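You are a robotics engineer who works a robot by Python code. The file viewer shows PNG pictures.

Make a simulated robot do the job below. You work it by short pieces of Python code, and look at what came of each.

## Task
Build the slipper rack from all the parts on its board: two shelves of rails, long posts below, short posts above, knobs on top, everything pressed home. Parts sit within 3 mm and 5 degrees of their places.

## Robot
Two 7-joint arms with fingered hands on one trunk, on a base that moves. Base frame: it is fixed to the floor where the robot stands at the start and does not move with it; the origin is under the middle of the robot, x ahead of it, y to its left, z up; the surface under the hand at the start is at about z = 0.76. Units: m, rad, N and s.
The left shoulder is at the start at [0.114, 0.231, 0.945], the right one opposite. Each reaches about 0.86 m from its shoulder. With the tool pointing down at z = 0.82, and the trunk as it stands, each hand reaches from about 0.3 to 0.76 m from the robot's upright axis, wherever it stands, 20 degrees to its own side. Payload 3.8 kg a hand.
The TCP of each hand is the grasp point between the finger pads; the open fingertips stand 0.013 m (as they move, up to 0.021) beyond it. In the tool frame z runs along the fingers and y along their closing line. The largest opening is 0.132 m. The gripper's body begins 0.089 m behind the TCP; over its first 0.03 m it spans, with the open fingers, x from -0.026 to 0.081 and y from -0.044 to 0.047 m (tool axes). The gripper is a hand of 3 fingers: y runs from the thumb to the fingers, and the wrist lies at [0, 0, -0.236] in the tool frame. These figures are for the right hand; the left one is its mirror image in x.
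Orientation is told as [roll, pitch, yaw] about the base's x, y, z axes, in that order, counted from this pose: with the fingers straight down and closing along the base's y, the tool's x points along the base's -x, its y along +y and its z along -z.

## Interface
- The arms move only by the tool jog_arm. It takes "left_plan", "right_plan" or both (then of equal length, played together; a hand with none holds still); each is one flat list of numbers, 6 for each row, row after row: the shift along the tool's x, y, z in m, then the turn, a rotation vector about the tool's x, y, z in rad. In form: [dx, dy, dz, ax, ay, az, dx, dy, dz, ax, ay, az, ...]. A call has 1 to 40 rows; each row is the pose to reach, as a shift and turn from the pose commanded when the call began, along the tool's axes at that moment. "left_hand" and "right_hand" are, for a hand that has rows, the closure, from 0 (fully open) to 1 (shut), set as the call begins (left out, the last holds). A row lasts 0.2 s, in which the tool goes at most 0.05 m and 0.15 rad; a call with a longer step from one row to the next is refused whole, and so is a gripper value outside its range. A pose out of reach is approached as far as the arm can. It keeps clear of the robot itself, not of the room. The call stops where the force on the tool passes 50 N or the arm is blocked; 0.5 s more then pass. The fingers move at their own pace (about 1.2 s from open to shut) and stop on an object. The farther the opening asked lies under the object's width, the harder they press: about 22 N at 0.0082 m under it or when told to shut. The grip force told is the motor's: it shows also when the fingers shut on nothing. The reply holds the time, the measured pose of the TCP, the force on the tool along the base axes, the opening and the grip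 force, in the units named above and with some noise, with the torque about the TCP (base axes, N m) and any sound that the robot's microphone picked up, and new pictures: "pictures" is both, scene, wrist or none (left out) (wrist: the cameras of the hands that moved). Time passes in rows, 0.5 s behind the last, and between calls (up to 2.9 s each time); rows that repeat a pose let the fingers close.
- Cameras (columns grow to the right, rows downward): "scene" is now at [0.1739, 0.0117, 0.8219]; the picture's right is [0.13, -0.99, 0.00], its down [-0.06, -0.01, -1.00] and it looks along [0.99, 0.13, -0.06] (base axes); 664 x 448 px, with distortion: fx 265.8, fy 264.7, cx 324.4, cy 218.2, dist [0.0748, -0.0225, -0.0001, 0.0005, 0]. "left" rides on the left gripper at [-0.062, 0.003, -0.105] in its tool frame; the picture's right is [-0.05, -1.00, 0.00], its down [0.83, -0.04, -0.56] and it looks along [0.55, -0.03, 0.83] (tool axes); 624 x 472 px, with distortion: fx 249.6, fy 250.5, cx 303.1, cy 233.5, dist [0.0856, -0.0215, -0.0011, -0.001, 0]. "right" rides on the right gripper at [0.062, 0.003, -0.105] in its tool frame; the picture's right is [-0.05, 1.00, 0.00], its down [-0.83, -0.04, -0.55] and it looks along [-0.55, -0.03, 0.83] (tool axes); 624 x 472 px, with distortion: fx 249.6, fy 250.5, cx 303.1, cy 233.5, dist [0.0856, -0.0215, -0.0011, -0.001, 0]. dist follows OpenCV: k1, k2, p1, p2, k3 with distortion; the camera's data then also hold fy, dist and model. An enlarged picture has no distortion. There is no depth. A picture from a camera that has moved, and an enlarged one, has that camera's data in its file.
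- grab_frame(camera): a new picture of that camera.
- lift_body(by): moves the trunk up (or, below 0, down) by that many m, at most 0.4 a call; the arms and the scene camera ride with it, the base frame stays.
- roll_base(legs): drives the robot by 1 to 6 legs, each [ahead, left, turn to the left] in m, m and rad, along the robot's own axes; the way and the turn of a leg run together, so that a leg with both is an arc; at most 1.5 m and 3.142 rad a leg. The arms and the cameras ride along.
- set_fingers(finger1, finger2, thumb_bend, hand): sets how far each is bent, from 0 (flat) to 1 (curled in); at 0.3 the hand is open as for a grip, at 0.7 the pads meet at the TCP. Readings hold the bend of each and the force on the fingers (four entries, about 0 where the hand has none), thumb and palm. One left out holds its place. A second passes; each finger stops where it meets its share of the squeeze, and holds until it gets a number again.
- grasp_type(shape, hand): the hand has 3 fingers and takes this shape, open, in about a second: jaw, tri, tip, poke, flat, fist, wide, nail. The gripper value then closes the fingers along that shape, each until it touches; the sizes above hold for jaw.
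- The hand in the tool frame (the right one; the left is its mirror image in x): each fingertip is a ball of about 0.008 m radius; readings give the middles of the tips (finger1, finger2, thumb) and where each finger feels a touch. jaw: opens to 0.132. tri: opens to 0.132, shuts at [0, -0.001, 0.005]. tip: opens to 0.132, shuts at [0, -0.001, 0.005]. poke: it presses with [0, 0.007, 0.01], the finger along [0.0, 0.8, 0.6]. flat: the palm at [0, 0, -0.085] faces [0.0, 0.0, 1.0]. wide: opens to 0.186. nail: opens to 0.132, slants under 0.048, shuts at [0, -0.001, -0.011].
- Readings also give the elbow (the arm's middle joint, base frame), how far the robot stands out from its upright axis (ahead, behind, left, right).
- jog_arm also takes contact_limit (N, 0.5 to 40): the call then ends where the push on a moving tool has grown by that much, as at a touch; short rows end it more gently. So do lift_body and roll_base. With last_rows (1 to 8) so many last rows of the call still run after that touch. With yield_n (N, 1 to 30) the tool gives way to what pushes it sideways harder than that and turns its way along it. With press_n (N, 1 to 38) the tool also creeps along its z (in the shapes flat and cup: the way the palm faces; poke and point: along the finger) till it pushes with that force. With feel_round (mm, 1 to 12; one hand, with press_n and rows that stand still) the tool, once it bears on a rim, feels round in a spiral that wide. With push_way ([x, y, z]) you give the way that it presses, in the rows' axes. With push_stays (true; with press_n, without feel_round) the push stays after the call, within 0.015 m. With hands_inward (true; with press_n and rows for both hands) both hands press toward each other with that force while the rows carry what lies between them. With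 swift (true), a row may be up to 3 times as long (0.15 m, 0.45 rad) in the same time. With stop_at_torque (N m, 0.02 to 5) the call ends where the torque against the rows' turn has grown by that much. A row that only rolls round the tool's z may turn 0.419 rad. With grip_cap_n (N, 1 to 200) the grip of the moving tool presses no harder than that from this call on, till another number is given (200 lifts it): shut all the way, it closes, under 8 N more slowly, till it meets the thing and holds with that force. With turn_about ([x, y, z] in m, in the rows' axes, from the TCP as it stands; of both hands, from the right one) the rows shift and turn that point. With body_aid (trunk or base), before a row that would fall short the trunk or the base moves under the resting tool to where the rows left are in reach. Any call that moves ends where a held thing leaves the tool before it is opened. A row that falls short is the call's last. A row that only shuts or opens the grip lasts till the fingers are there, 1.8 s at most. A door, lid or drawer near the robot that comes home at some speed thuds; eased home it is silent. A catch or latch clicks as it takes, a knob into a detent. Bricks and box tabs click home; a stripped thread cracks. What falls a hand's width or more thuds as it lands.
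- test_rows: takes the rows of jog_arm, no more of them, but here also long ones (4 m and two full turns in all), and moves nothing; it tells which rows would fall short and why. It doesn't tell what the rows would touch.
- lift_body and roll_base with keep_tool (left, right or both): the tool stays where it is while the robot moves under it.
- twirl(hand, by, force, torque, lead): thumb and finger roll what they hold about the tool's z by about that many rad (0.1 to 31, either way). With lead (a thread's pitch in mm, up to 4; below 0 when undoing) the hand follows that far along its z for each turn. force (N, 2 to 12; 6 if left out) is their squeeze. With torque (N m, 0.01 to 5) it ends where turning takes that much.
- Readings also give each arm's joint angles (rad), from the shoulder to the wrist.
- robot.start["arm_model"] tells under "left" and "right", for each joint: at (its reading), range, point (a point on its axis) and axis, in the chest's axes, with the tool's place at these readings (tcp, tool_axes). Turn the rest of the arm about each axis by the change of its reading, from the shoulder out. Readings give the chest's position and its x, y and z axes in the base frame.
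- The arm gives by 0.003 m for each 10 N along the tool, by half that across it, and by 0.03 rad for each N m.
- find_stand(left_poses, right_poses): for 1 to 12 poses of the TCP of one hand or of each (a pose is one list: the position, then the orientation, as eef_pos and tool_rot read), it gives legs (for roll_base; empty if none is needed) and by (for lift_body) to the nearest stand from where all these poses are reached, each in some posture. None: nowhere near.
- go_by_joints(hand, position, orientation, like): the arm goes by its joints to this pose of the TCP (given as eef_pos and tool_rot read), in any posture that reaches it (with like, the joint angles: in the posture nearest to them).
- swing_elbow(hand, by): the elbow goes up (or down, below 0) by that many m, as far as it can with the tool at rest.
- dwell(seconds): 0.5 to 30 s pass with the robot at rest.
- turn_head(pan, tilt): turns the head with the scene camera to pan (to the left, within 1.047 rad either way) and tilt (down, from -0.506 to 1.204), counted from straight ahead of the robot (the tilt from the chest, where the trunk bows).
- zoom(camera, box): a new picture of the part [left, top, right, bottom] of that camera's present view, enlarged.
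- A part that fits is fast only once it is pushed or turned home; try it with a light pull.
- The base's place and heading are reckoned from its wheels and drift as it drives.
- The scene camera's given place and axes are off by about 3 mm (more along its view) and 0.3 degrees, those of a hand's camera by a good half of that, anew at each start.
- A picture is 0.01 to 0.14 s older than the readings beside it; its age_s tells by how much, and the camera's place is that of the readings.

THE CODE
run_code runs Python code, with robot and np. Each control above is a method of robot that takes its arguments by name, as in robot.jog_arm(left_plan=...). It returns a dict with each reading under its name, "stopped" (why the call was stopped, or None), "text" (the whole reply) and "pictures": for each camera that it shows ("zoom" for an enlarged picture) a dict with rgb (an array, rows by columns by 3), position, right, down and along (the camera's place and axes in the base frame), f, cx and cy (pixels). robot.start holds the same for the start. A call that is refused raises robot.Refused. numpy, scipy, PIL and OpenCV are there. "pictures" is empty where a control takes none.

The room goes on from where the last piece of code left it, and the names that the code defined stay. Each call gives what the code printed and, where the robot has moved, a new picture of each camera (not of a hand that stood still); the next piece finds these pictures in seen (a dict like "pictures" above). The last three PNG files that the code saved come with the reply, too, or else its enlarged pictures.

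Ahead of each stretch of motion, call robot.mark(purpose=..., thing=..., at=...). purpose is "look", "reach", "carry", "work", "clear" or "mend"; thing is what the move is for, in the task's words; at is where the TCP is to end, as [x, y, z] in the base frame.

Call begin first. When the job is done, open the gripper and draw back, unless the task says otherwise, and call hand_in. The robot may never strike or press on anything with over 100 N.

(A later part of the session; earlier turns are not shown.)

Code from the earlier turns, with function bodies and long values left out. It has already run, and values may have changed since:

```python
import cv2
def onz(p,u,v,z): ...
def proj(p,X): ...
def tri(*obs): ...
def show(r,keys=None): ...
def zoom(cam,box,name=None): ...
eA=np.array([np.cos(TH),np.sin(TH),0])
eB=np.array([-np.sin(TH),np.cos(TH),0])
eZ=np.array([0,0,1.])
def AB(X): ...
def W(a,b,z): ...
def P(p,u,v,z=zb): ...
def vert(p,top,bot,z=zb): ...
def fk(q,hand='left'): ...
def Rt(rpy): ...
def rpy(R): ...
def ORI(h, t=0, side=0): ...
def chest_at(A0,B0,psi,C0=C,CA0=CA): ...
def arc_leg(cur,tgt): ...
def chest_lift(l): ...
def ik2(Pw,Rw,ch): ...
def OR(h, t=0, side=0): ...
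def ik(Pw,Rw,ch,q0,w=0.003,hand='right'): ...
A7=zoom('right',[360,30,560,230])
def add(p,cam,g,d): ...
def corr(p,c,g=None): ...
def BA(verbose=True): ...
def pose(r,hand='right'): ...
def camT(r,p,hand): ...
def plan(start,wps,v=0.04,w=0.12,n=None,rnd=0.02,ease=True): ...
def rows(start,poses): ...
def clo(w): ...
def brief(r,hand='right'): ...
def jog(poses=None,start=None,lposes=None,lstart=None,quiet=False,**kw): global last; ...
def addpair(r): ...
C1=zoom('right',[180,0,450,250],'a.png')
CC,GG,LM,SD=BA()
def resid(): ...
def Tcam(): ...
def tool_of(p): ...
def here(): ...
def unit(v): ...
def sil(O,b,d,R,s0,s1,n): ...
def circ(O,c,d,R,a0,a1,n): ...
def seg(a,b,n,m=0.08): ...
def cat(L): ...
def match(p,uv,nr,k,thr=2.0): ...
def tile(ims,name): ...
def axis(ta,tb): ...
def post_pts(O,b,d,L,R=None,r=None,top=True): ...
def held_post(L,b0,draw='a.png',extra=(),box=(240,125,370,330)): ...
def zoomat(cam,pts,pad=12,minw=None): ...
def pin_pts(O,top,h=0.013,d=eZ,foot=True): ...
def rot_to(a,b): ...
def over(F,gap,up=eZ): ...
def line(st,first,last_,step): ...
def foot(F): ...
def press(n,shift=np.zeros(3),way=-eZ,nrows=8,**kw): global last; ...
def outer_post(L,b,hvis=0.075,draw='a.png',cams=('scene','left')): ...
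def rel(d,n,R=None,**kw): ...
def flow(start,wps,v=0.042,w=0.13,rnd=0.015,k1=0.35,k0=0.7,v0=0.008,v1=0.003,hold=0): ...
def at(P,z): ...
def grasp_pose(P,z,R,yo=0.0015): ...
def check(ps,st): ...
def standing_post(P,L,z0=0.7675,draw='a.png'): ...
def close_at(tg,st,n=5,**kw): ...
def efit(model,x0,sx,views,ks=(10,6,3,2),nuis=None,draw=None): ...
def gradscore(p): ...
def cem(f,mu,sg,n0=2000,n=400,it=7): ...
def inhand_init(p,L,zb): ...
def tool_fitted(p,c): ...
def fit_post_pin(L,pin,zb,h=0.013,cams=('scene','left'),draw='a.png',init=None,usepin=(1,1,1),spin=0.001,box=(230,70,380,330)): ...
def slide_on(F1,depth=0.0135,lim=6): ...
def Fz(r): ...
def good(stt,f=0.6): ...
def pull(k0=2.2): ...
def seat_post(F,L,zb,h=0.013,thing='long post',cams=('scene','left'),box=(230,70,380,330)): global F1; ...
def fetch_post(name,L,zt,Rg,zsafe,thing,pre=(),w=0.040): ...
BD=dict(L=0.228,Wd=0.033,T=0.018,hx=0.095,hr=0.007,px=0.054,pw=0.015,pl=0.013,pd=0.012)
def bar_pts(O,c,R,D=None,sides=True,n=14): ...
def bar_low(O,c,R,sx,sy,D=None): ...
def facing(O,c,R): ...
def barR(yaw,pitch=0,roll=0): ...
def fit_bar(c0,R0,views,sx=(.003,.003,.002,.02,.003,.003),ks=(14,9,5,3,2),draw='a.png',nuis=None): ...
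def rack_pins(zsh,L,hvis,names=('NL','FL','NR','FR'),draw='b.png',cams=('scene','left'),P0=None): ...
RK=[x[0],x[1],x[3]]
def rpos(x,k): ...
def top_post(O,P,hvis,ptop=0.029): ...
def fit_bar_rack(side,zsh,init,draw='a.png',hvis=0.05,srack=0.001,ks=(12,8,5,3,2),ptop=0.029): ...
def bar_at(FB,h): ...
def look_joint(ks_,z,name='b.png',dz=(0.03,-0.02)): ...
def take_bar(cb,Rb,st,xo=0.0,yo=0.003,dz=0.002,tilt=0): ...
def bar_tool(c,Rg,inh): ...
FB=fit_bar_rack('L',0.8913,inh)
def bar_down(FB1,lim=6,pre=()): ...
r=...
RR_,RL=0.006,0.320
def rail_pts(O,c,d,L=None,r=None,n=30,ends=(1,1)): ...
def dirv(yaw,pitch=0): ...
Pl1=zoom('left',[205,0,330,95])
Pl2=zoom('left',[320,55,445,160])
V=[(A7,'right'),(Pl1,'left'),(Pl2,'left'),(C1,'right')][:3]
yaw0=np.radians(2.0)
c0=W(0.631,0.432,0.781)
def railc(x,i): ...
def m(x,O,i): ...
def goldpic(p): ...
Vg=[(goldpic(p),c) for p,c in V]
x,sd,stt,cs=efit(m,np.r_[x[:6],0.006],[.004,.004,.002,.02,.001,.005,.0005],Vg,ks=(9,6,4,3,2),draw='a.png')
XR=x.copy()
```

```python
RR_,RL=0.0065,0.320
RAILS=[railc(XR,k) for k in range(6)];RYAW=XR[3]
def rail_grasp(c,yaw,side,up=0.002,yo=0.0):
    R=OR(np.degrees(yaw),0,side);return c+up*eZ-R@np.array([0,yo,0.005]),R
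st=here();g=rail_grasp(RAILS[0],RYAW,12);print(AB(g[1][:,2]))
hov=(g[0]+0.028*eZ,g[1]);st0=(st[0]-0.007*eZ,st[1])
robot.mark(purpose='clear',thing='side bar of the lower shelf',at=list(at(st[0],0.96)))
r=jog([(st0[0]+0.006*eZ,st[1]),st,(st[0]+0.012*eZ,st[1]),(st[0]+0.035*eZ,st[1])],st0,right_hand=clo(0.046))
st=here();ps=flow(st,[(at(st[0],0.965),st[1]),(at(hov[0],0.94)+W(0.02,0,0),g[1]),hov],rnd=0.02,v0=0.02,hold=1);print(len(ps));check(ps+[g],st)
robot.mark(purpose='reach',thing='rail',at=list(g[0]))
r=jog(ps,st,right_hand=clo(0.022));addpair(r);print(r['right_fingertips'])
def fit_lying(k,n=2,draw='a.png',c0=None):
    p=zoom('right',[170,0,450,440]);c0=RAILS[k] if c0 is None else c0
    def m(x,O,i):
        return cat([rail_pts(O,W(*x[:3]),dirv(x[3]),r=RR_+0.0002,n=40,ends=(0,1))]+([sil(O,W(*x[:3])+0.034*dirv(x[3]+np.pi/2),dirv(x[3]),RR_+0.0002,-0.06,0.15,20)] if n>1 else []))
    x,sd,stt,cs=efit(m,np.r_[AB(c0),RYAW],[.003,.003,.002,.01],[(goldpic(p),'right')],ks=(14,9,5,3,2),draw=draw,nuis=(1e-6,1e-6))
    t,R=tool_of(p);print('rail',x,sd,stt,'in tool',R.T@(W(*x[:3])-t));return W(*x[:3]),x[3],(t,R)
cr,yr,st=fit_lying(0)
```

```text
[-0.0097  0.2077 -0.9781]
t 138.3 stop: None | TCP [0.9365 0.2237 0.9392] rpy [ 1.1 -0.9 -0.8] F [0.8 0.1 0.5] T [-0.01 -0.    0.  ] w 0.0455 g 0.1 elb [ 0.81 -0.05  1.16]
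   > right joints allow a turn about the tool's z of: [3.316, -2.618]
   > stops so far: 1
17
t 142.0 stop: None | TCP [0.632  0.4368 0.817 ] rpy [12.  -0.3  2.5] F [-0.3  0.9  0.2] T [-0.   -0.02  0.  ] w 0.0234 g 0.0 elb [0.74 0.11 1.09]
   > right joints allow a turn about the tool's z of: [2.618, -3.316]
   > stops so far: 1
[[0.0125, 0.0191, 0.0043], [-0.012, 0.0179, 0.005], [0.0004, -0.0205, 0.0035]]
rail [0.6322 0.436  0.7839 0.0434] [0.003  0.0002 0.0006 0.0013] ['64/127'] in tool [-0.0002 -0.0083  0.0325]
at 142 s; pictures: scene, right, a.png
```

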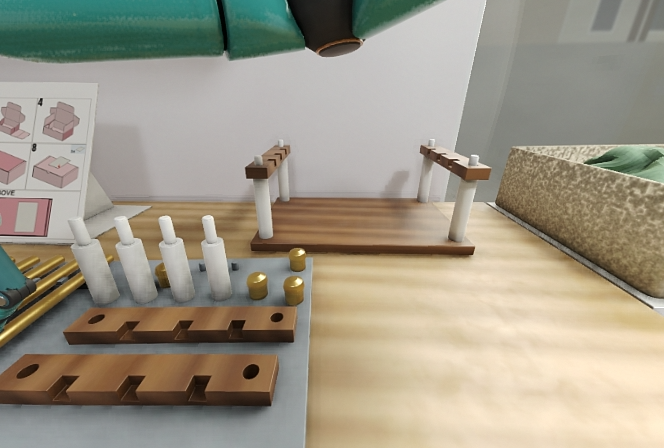

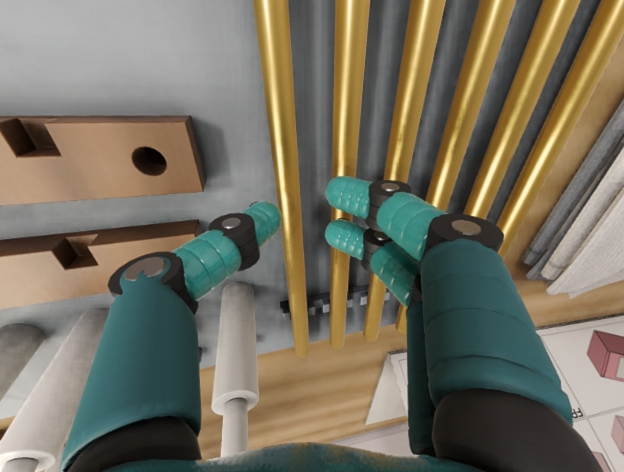

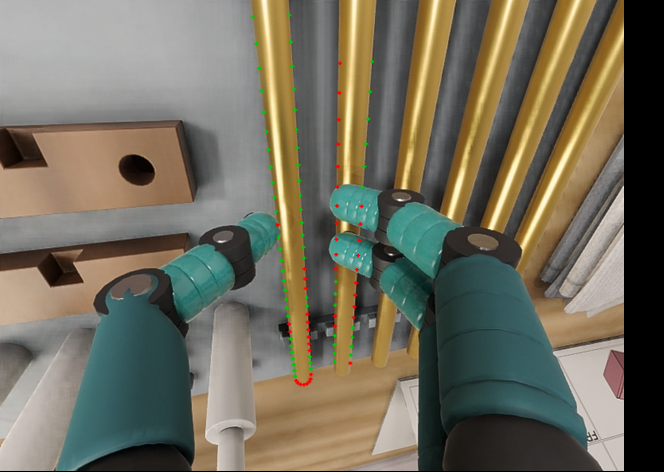

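```python
g=rail_grasp(at(cr,0.783),yr,12,up=0.001,yo=0.0013)
r=jog(flow(st,[g],v=0.007,v1=0.002),st,contact_limit=5);addpair(r);print(r['right_finger forces'],r['right_fingertips'])
cr,yr,st=fit_lying(0,c0=cr)
tile([zoomat('left',[cr+0.05*eZ,cr-0.02*eZ])['rgb'],zoom('right',[230,150,400,280])['rgb']],'b.png')
```

```text
t 143.7 stop: None | TCP [0.6319 0.4304 0.7899] rpy [12.   0.3  2.6] F [-0.4 -0.8  0.6] T [-0.01 -0.01 -0.01] w 0.0234 g 0.2 elb [0.74 0.11 1.07]
   > right joints allow a turn about the tool's z of: [3.491, -3.491]
   > stops so far: 1
[0.0, 0.0, 0.0, 0.0, 0.0, 0.0] [[0.0125, 0.0191, 0.0043], [-0.012, 0.0179, 0.005], [0.0004, -0.0205, 0.0035]]
rail [0.6336 0.4366 0.7844 0.044 ] [0.0012 0.0002 0.0004 0.0011] ['70/127'] in tool [-0.0016  0.003   0.0064]
at 144 s; pictures: scene, right, a.png, b.png
```

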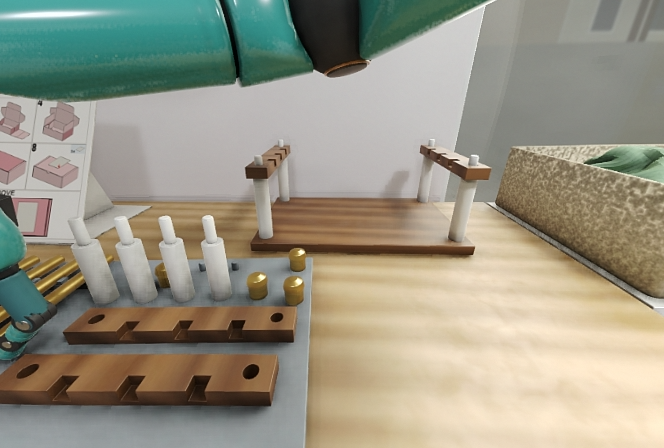

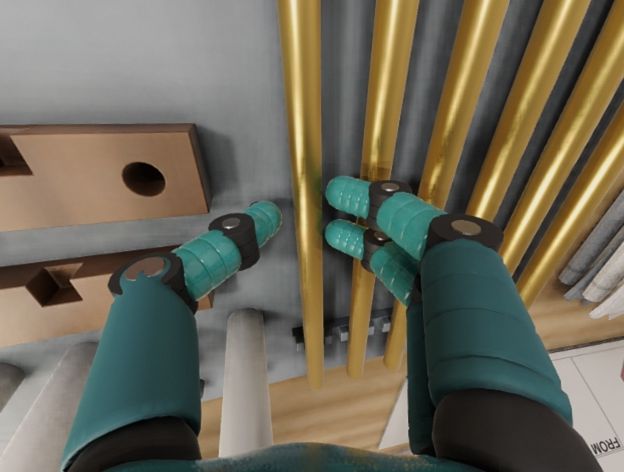

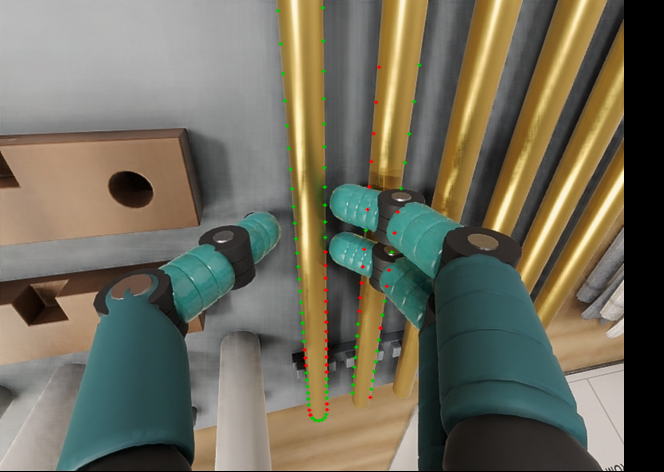

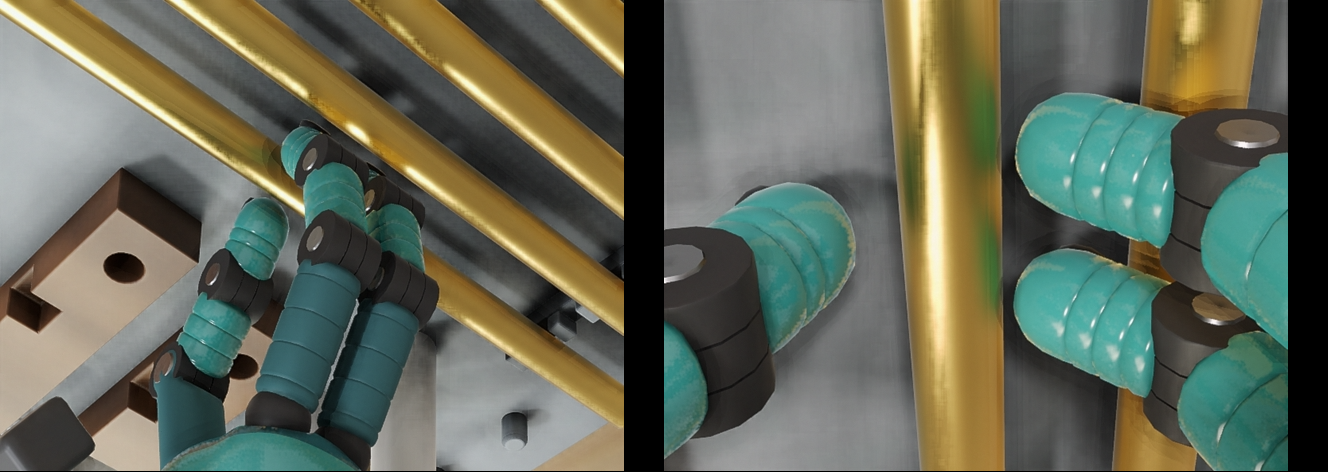

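```python
def rail_slot(j,ztop):
    x0r=np.r_[RK[0],RK[1],ztop-0.012+RR_,RK[2]];return rpos(x0r,(j*BD['px'],0))
def take_rail(cr,st):
    t,R=st;e=R.T@(cr-t);r=close_at((t+R@np.array([e[0],e[1]-0.0005,e[2]-0.0045]),R),st,n=4);addpair(r)
def carry_rail(j,ztop,side,zs,gap=0.014):
    st=here();c=rail_slot(j,ztop);Rp=OR(np.degrees(RK[2])-90,0,side)
    tg=(at(c,ztop+RR_+gap)-Rp@np.array([0,0.0005,0.005]),Rp);z=zs
    ps=flow(st,[(at(st[0],0.88),st[1]),(at(st[0],z)+W(0.02,-0.02,0),OR(-2,0,side)),(at(tg[0],z),Rp),tg],hold=1,rnd=0.018);print(len(ps));check(ps,st)
    robot.mark(purpose='carry',thing='rail',at=list(c+0.005*eZ))
    r=jog(ps,st);addpair(r);print(r['right_fingertips'],r['right_finger forces'])
take_rail(cr,st)
ZT1=0.9085
carry_rail(1,ZT1,12,0.96)
c=rail_slot(1,ZT1)
tile([zoomat('scene',[c+0.165*eB+0.02*eZ])['rgb'],zoomat('scene',[c-0.165*eB+0.02*eZ])['rgb'],zoomat('left',[c+0.165*eB+0.02*eZ])['rgb'],zoomat('right',[c-0.16*eB+0.01*eZ],minw=130)['rgb']],'a.png')
```

```text
t 144.9 stop: None | TCP [0.6331 0.4333 0.7874] rpy [12.   0.2  2.6] F [0.3 0.5 0. ] T [-0.    0.03 -0.02] w 0.0123 g 22.1 elb [0.74 0.11 1.07]
   > right joints allow a turn about the tool's z of: [3.491, -3.316]
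   > stops so far: 1
   tips [[0.0119, 0.0123, 0.0032], [-0.0112, 0.0122, 0.005], [-0.0003, -0.0131, 0.0031]] [9.0, 9.7, 0.0, 0.0, 18.8, 0.1]
23
t 149.7 stop: None | TCP [1.0162 0.0612 0.9347] rpy [ 11.9  -0.1 -90.2] F [-0.6  0.2 -0.2] T [-0.03  0.02  0.01] w 0.0121 g 22.0 elb [ 0.8  -0.19  1.18]
   > right joints allow a turn about the tool's z of: [1.92, -4.014]
   > stops so far: 1
[[0.0119, 0.0123, 0.0032], [-0.0112, 0.0122, 0.005], [-0.0003, -0.0131, 0.0031]] [8.8, 9.7, 0.0, 0.0, 18.4, 0.1]
at 150 s; pictures: scene, right, a.png
```

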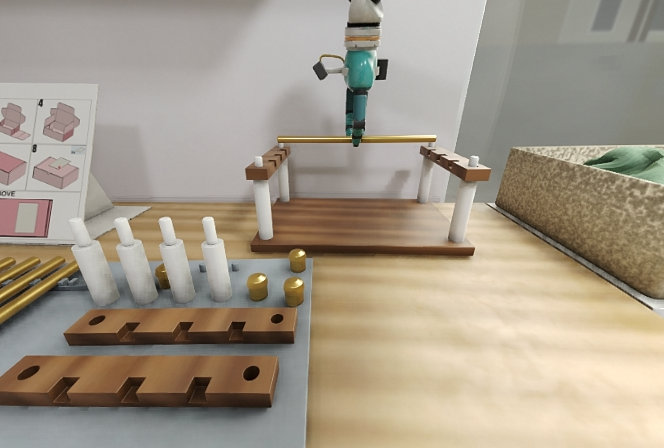

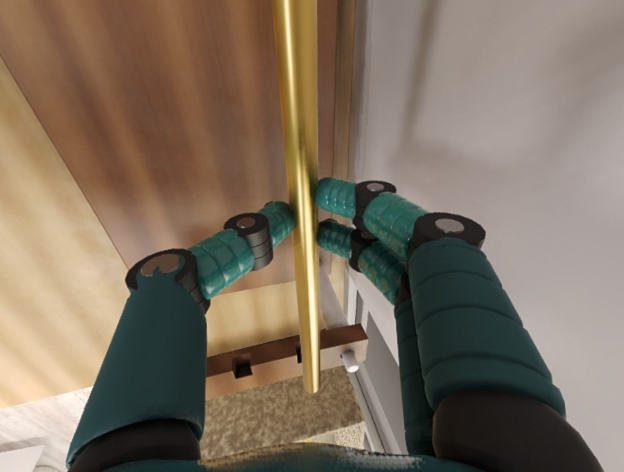

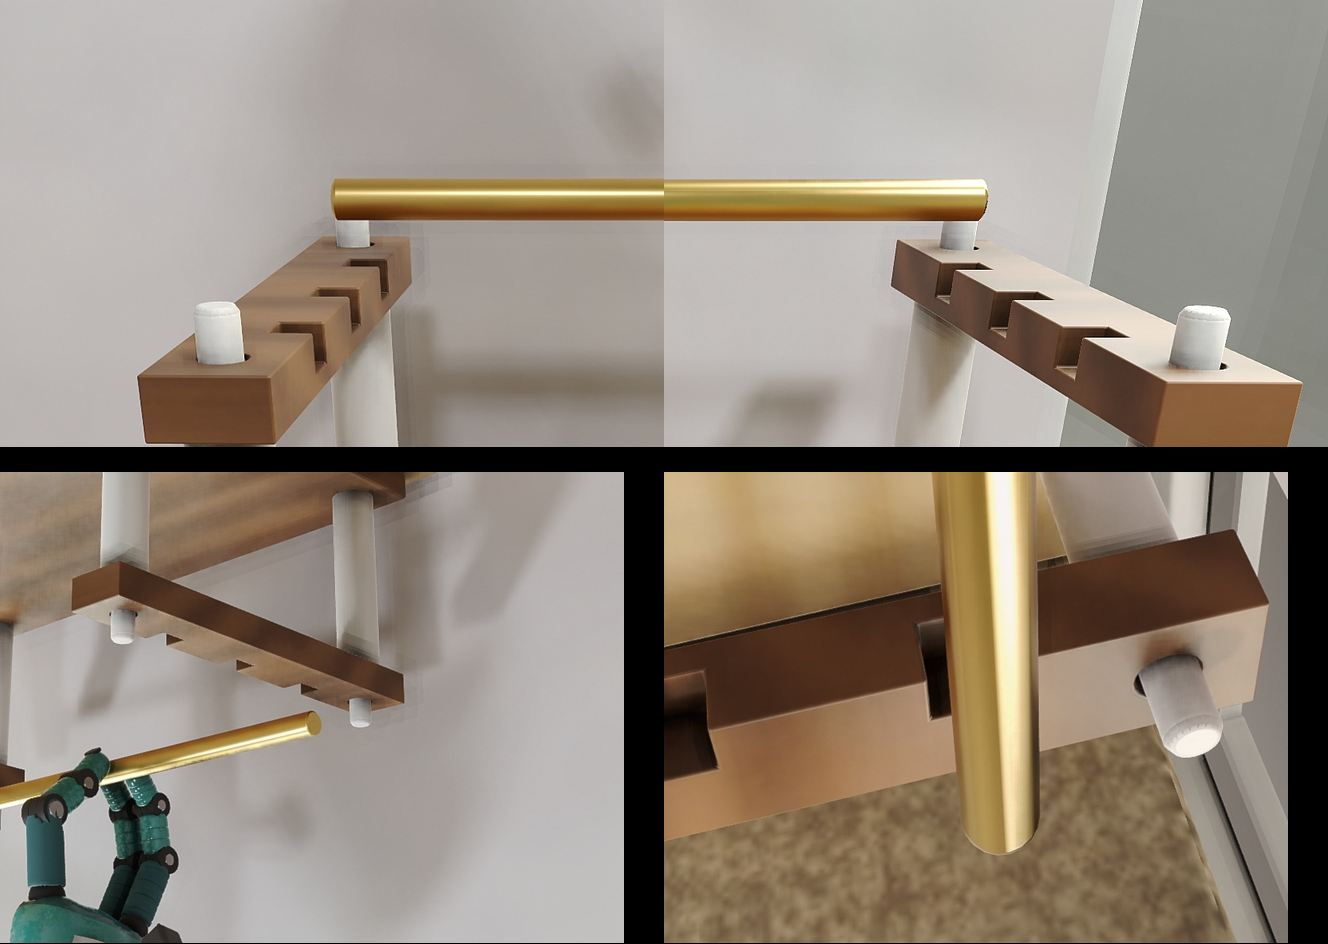

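```python
def bar_inner(O,c,R,el_ok,sx,sy):
    """edges of a seated bar seen from O"""
    L,w,T=BD['L']/2,BD['Wd']/2,BD['T'];P=lambda a,b,z=0:c+R@np.array([a,b,z]);out=[]
    if sy: out.append(seg(P(-L,sy*w,-T),P(L,sy*w,-T),12,.03))
    if sx: out+=[seg(P(sx*L,-w,-T),P(sx*L,w,-T),5,.15),seg(P(sx*L,-w),P(sx*L,w),5,.15)]
    for a,b in((-1,1),(1,1),(-1,-1),(1,-1)):
        if (a==sx or b==sy): out.append(seg(P(a*L,b*w),P(a*L,b*w,-T),4,.2))
    xs=[-L]+[k*BD['px']+s_*BD['pw']/2 for k in(-1,0,1) for s_ in(-1,1)]+[L]
    if el_ok or sy<0: out.append(seg(P(-L,-w),P(L,-w),12,.03))
    if el_ok or sy>0:
        for i in range(0,8,2): out.append(seg(P(xs[i],w),P(xs[i+1],w),4,.12))
    for i in range(1,7):
        if sy>0: out.append(seg(P(xs[i],w),P(xs[i],w,-BD['pd']),4,.2))
        if el_ok: out.append(seg(P(xs[i],w),P(xs[i],w-BD['pl']),3,.25))
    if el_ok:
        for i in range(1,7,2): out.append(seg(P(xs[i],w-BD['pl']),P(xs[i+1],w-BD['pl']),3,.25))
    return out
def fit_rail(j,ztop,init=None,draw='a.png',cem_on=True):
    ph=zoom('right',[215,150,425,440]);t,R=tool_of(ph)
    c0,d0=(t+R@init[0],R@init[1]) if init is not None else (t+R@np.array([0,0,0.0045]),R[:,0])
    d0=d0*np.sign(d0@eB);sl=rail_slot(j,ztop);x0r=np.r_[RK[0],RK[1],ztop,RK[2]]
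    def zm(cam,s_): return zoomat(cam,[c0+s_*0.165*d0+0.008*eZ,sl+s_*0.165*eB-0.012*eZ,rpos(x0r,(-0.06,s_*0.165))],pad=6)
    V=[(ph,'right'),(zm('scene',1),'scene'),(zm('scene',-1),'scene'),(zm('left',1),'left'),(zm('left',-1),'left')]
    sides=[-1 if R[:,0]@eB>0 else 1,1,-1,1,-1]
    def bar(x,s_):
        o=x[9:12] if s_>0 else x[12:15];return rpos(x[5:9],(o[0],s_*0.165+o[1])),barR(x[8]+o[2]+(np.pi if s_>0 else 0))
    x0=np.r_[AB(c0),np.arctan2(d0@eB,d0@eA),np.arcsin(d0[2]),x0r,np.zeros(6)]
    fc=[facing(p['position'],*bar(x0,s_)) for (p,_),s_ in zip(V,sides)];el=[(p['position'][2]-ztop)/np.linalg.norm(p['position']-sl)>0.12 for p,_ in V]
    def rp(x,O,i):
        c,d=W(*x[:3]),dirv(x[3],x[4]);s_=sides[i];e=c+s_*(RL/2-0.0004)*d
        lo,hi=(-0.045,0.157) if i==0 else (0.05,0.157)
        toward=s_*((V[i][0]['position']-(c0+s_*RL/2*d0))@d0)>0
        return [sil(O,c,s_*d,RR_,lo,hi,26 if i==0 else 14),circ(O,e,d,RR_-0.0003,*((110,250) if toward else (-70,70)),12)]
    if cem_on:
        scs=[gradscore(p) for p,_ in V];qs=[corr(p,CC[c]) for p,c in V]
        def score(v):
            x=x0.copy();x[:5]=v[:5];tot=0
            for i in range(5):
                X,T=cat(rp(x,qs[i]['position'],i));tot+=scs[i](qs[i],X+(W(*v[5:8]) if i==0 else W(*v[8:11]) if i>2 else 0),T)*(2 if i==0 else 1)
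            return tot
        v=cem(score,np.r_[x0[:5],np.zeros(6)],[.0015,.002,.0015,.012,.015]+[.0007]*6,n0=1500,n=300,it=8);x0[:5]=v[:5]
    def m(x,O,i): return cat(rp(x,O,i)+bar_inner(O,*bar(x,sides[i]),el[i],*fc[i]))
    x,sd,stt,cs=efit(m,x0,[.002,.002,.002,.01,.01,.001,.001,.001,.003]+[.0005,.0005,.004]*2,V,ks=(7,5,3,2,2),draw=draw)
    c,d=W(*x[:3]),dirv(x[3],x[4]);tf,Rf=tool_fitted(ph,cs[0]);pk=[]
    for s_ in(1,-1):
        cb,Rb=bar(x,s_);pk.append(cb+Rb@np.array([-s_*j*BD['px'],BD['Wd']/2-BD['pl'],-BD['pd']+RR_]))
    eL,eR=AB(c+d*RL/2-pk[0]),AB(c-d*RL/2-pk[1])
    print('end-pocket mm: left',(eL*1000).round(2),'right',(eR*1000).round(2),stt,'room',round((np.linalg.norm(pk[0]-pk[1])-RL)*1000,2),'hand err',(AB(t-tf)*1000).round(1))
    return dict(c=c,d=d,tool=(tf,Rf),inh=(Rf.T@(c-tf),Rf.T@d),goal=((pk[0]+pk[1])/2,unit(pk[0]-pk[1])),eL=eL,eR=eR,x=x)
FRl=fit_rail(1,ZT1);print(FRl['inh'],FRl['x'])
```

```text
end-pocket mm: left [ 0.09  2.6  26.5 ] right [ 0.15  4.57 27.37] ['99/163', '115/153', '128/153', '121/129', '139/153'] room 1.96 hand err [ 1.  -0.4  2.2]
(array([0.0008, 0.0009, 0.0036]), array([1.    , 0.0084, 0.0034])) [ 1.016   0.0642  0.9302  1.5597 -0.0027  0.9609  0.0611  0.9088 -0.0098  0.0002 -0.0002  0.0003 -0.0003  0.0002  0.0017]
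at 150 s; pictures: a.png
```

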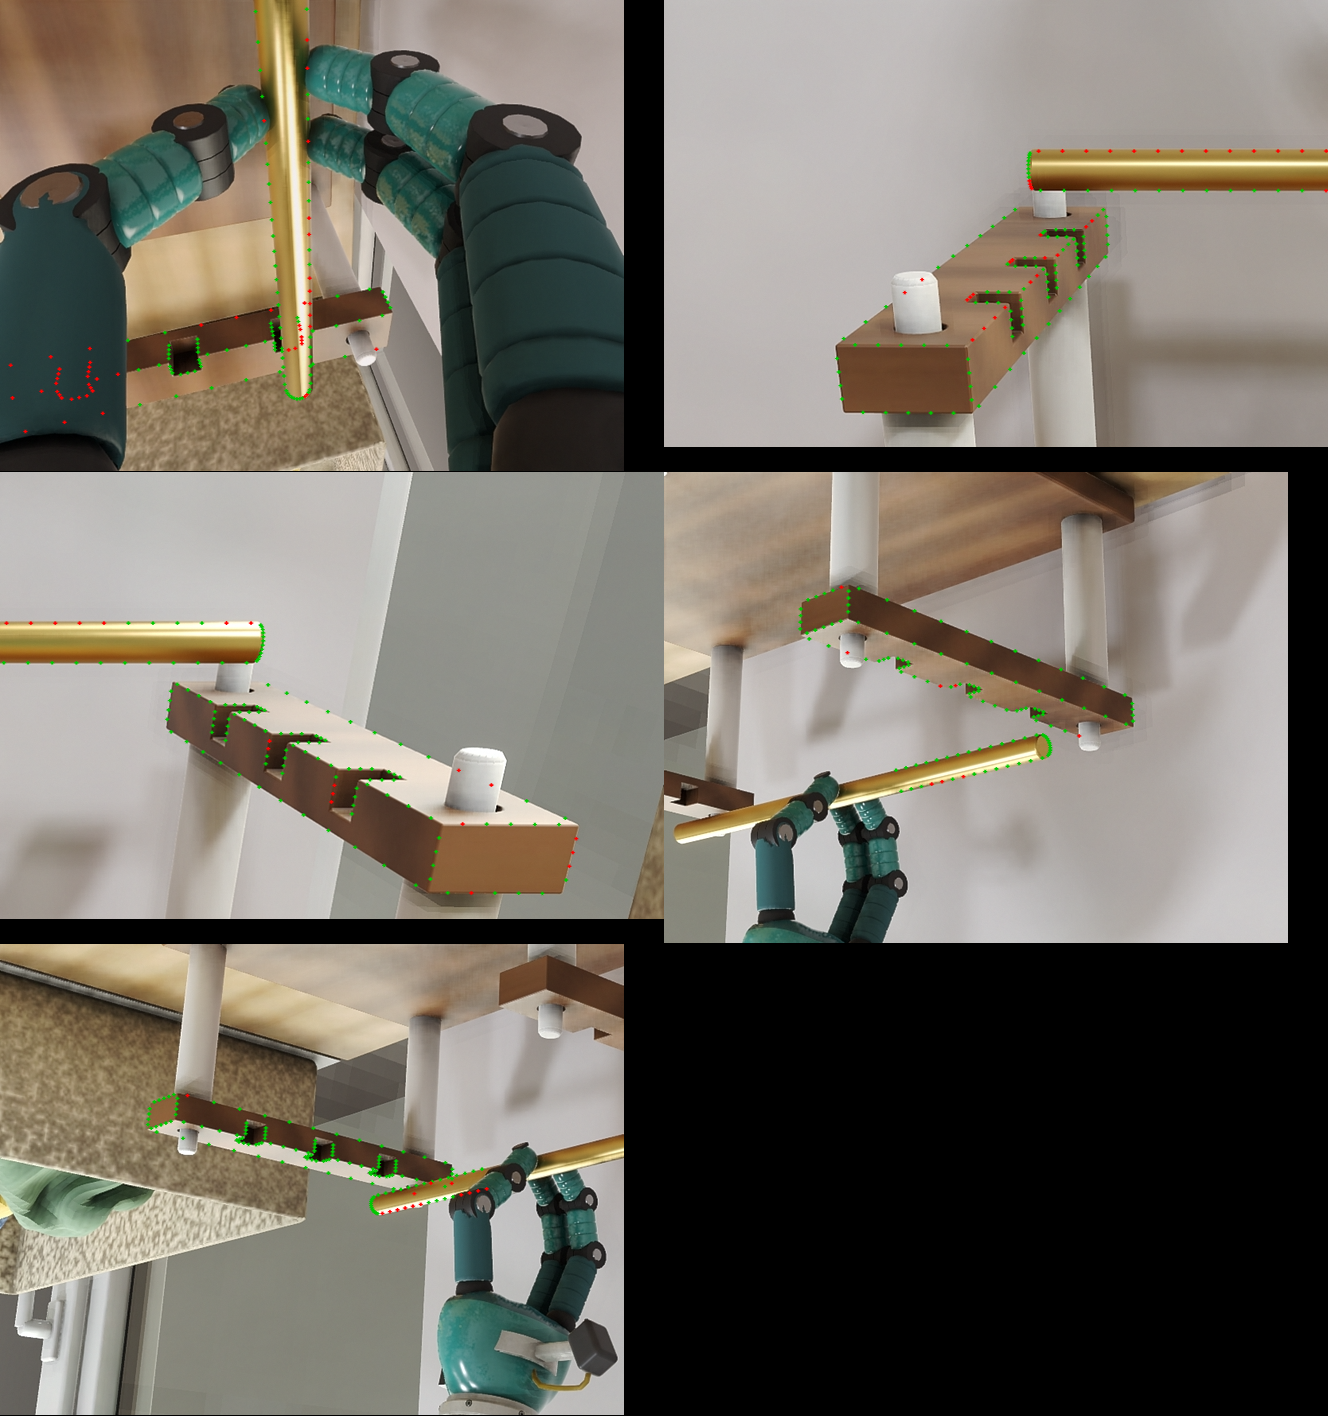

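```python
def rail_at(Fr,h):
    c,dg=Fr['goal'];dg=unit(dg*[1,1,0]);Rn=rot_to(Fr['d'],dg)@Fr['tool'][1];return c+h*eZ-Rn@Fr['inh'][0],Rn
r=jog(flow(FRl['tool'],[rail_at(FRl,0.0155)],v=0.008,v0=0.004,hold=1),FRl['tool']);addpair(r)
FR1=fit_rail(1,ZT1,init=FRl['inh'])
```

```text
t 150.6 stop: None | TCP [1.0159 0.0591 0.9247] rpy [ 12.    0.1 -90.2] F [-0.1 -0.3 -0.8] T [-0.03  0.01  0.01] w 0.0118 g 22.3 elb [ 0.8  -0.19  1.17]
   > right joints allow a turn about the tool's z of: [1.92, -4.014]
   > stops so far: 1
end-pocket mm: left [ 0.5   1.08 15.37] right [-0.23  3.15 16.5 ] ['101/163', '120/153', '121/153', '117/129', '139/153'] room 2.05 hand err [ 2.5 -1.3  2. ]
at 151 s; pictures: scene, right, a.png
```

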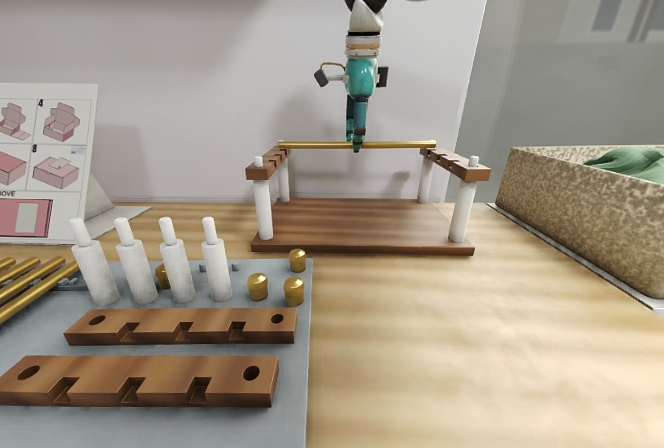

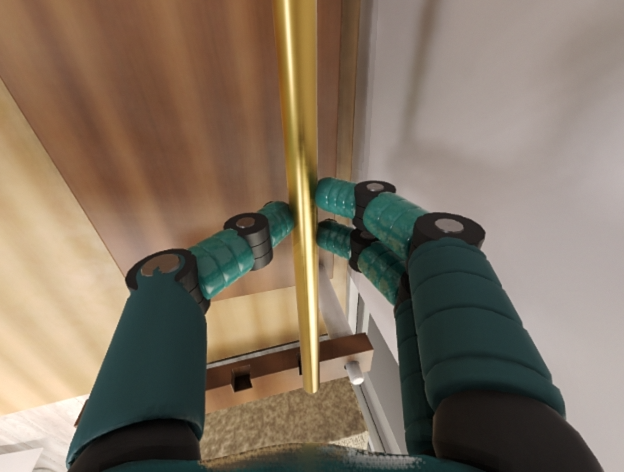

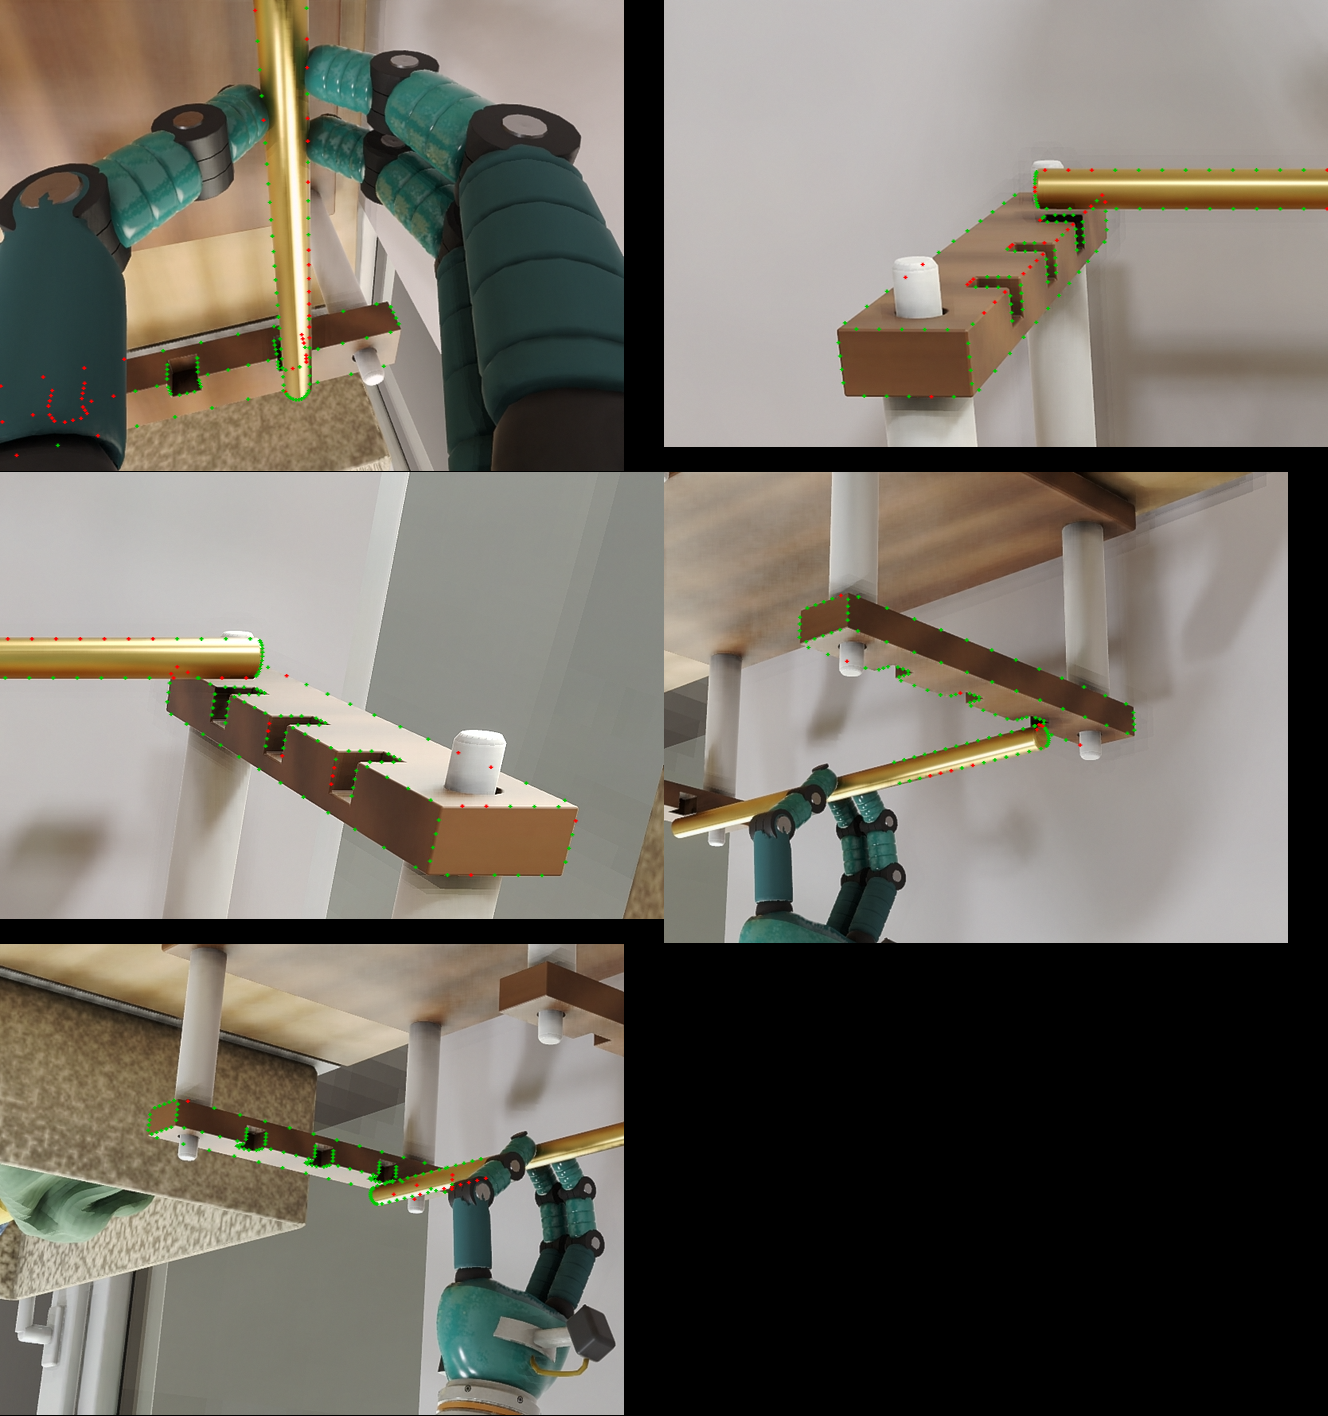

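```python
def rail_err(Fr): return (Fr['eL']+Fr['eR'])/2
robot.mark(purpose='work',thing='rail',at=list(rail_at(FR1,0)[0]))
r=jog([rail_at(FR1,0.015),rail_at(FR1,0.014),rail_at(FR1,0.0137)],FR1['tool'])
FR2=fit_rail(1,ZT1,init=FR1['inh'],draw='b.png')
def rail_down(Fr):
    h0=min(Fr['eL'][2],Fr['eR'][2]);hs=[h for h in(0.013,0.011,0.009,0.0065,0.004,0.002,0.0,-0.001) if h<h0]
    return jog([rail_at(Fr,h) for h in hs],Fr['tool'],contact_limit=4)
if abs(rail_err(FR2)[1])<0.0009:
    r=rail_down(FR2);addpair(r)
    FR3=fit_rail(1,ZT1,init=FR1['inh'],draw='b.png')
```

```text
t 151.5 stop: None | TCP [1.0166 0.0558 0.9201] rpy [ 12.    0.5 -90.2] F [ 0.6 -0.2  0. ] T [-0.01  0.02  0.02] w 0.0117 g 21.9 elb [ 0.8  -0.19  1.17]
   > right joints allow a turn about the tool's z of: [1.92, -4.014]
   > stops so far: 1
end-pocket mm: left [ 0.44 -2.19 14.35] right [-0.2  -0.23 12.61] ['100/163', '120/153', '123/153', '122/129', '133/153'] room 1.94 hand err [ 2.  -1.8  0.8]
at 152 s; pictures: scene, right, b.png
```

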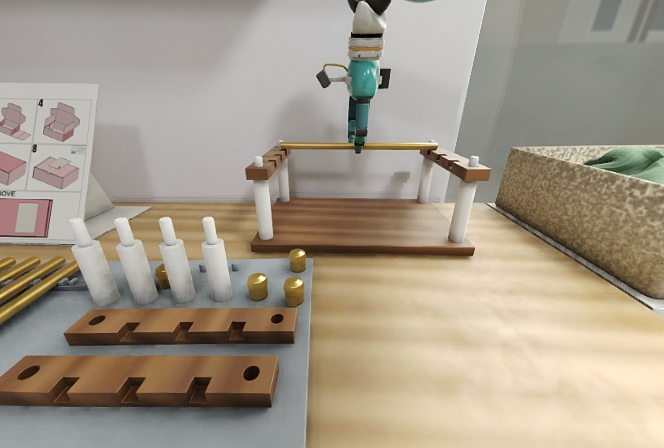

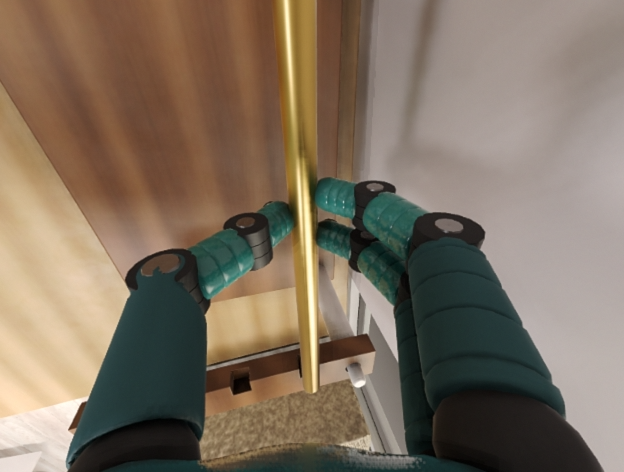

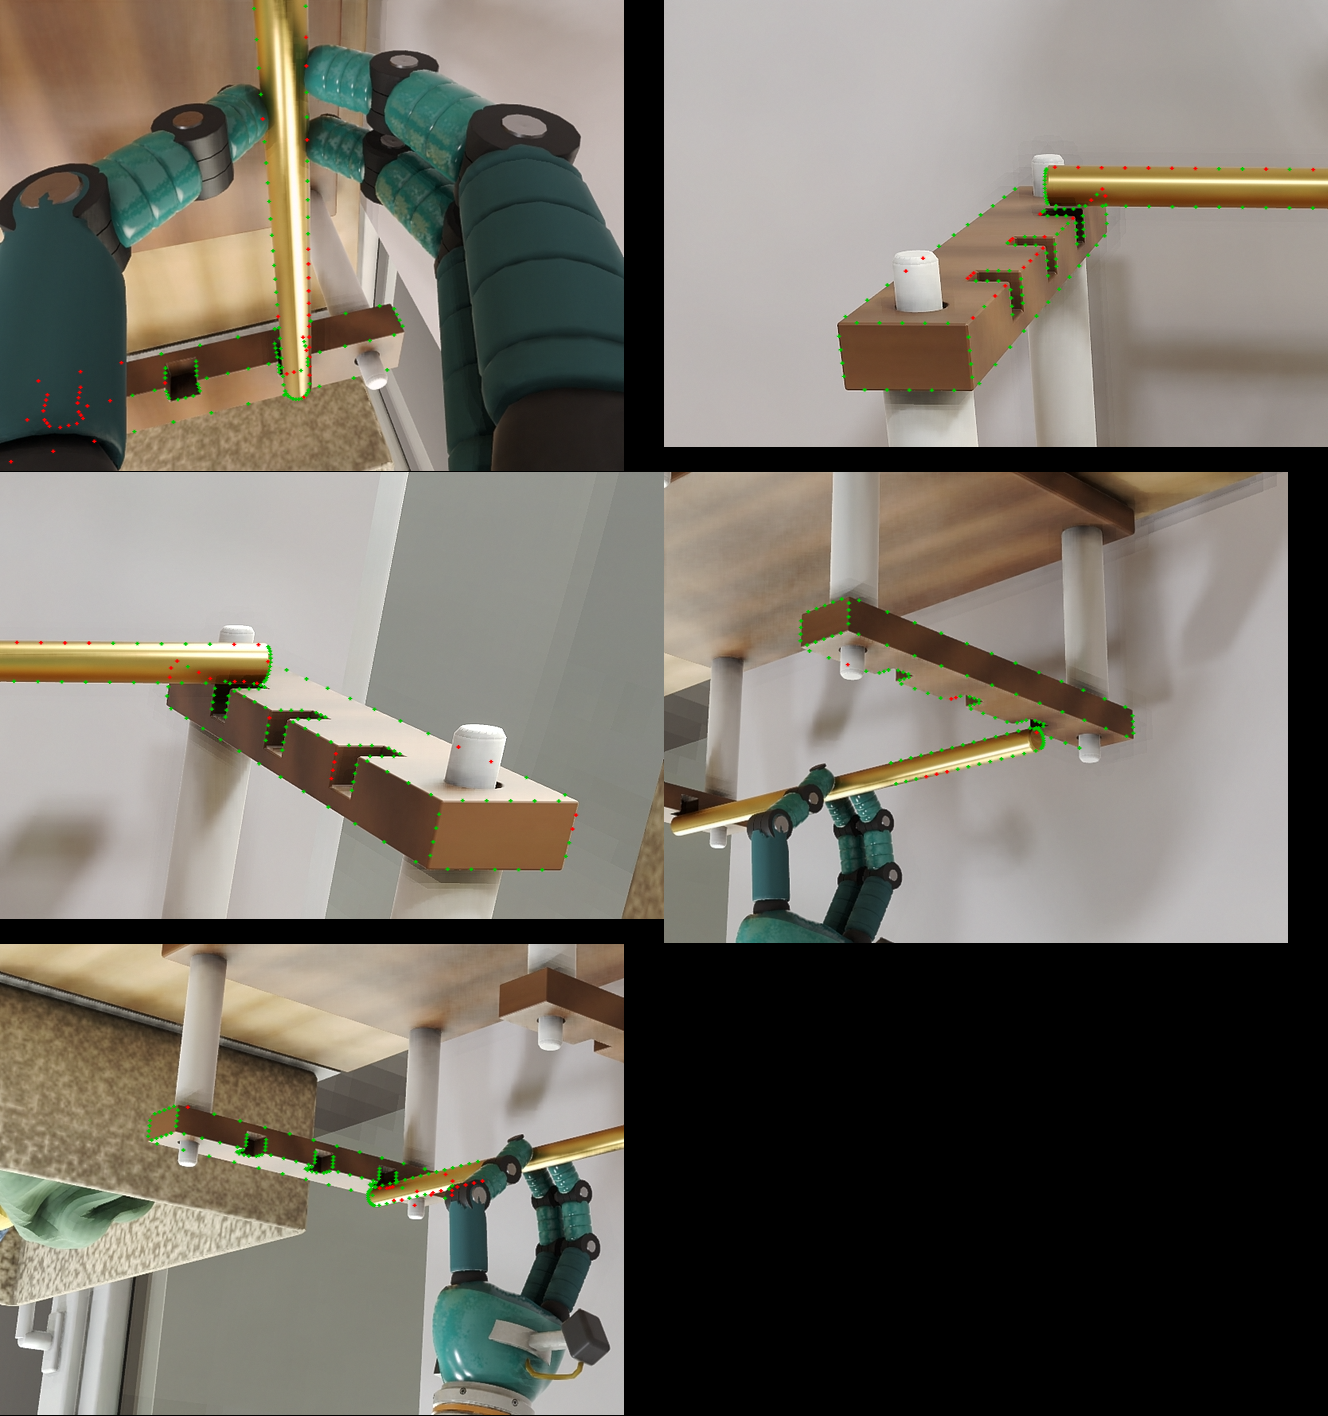

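```python
def rail_down(Fr,gain=0.6):
    h0=min(Fr['eL'][2],Fr['eR'][2]);hs=[h for h in(0.0145,0.0125,0.011,0.009,0.0065,0.004,0.002,0.0,-0.001) if h<h0]
    e=rail_err(Fr);off=W(e[0],e[1],0)*(1-gain)
    return jog([(rail_at(Fr,h)[0]+off,rail_at(Fr,h)[1]) for h in hs],Fr['tool'],contact_limit=4)
r=rail_down(FR2);addpair(r)
def look_rail(j,ztop,name='b.png'):
    c=rail_slot(j,ztop);tile([zoomat(cam,[c+s_*0.16*eB])['rgb'] for cam in('scene','left') for s_ in(1,-1)],name)
look_rail(1,ZT1)
```

```text
t 153.3 stop: None | TCP [1.015  0.0568 0.9076] rpy [ 12.    0.  -90.3] F [0.  0.9 3.4] T [ 0.02 -0.    0.01] w 0.0117 g 21.6 elb [ 0.8  -0.19  1.17]
   > right joints allow a turn about the tool's z of: [1.92, -4.014]
   > stops so far: 1
at 153 s; pictures: scene, right, b.png
```

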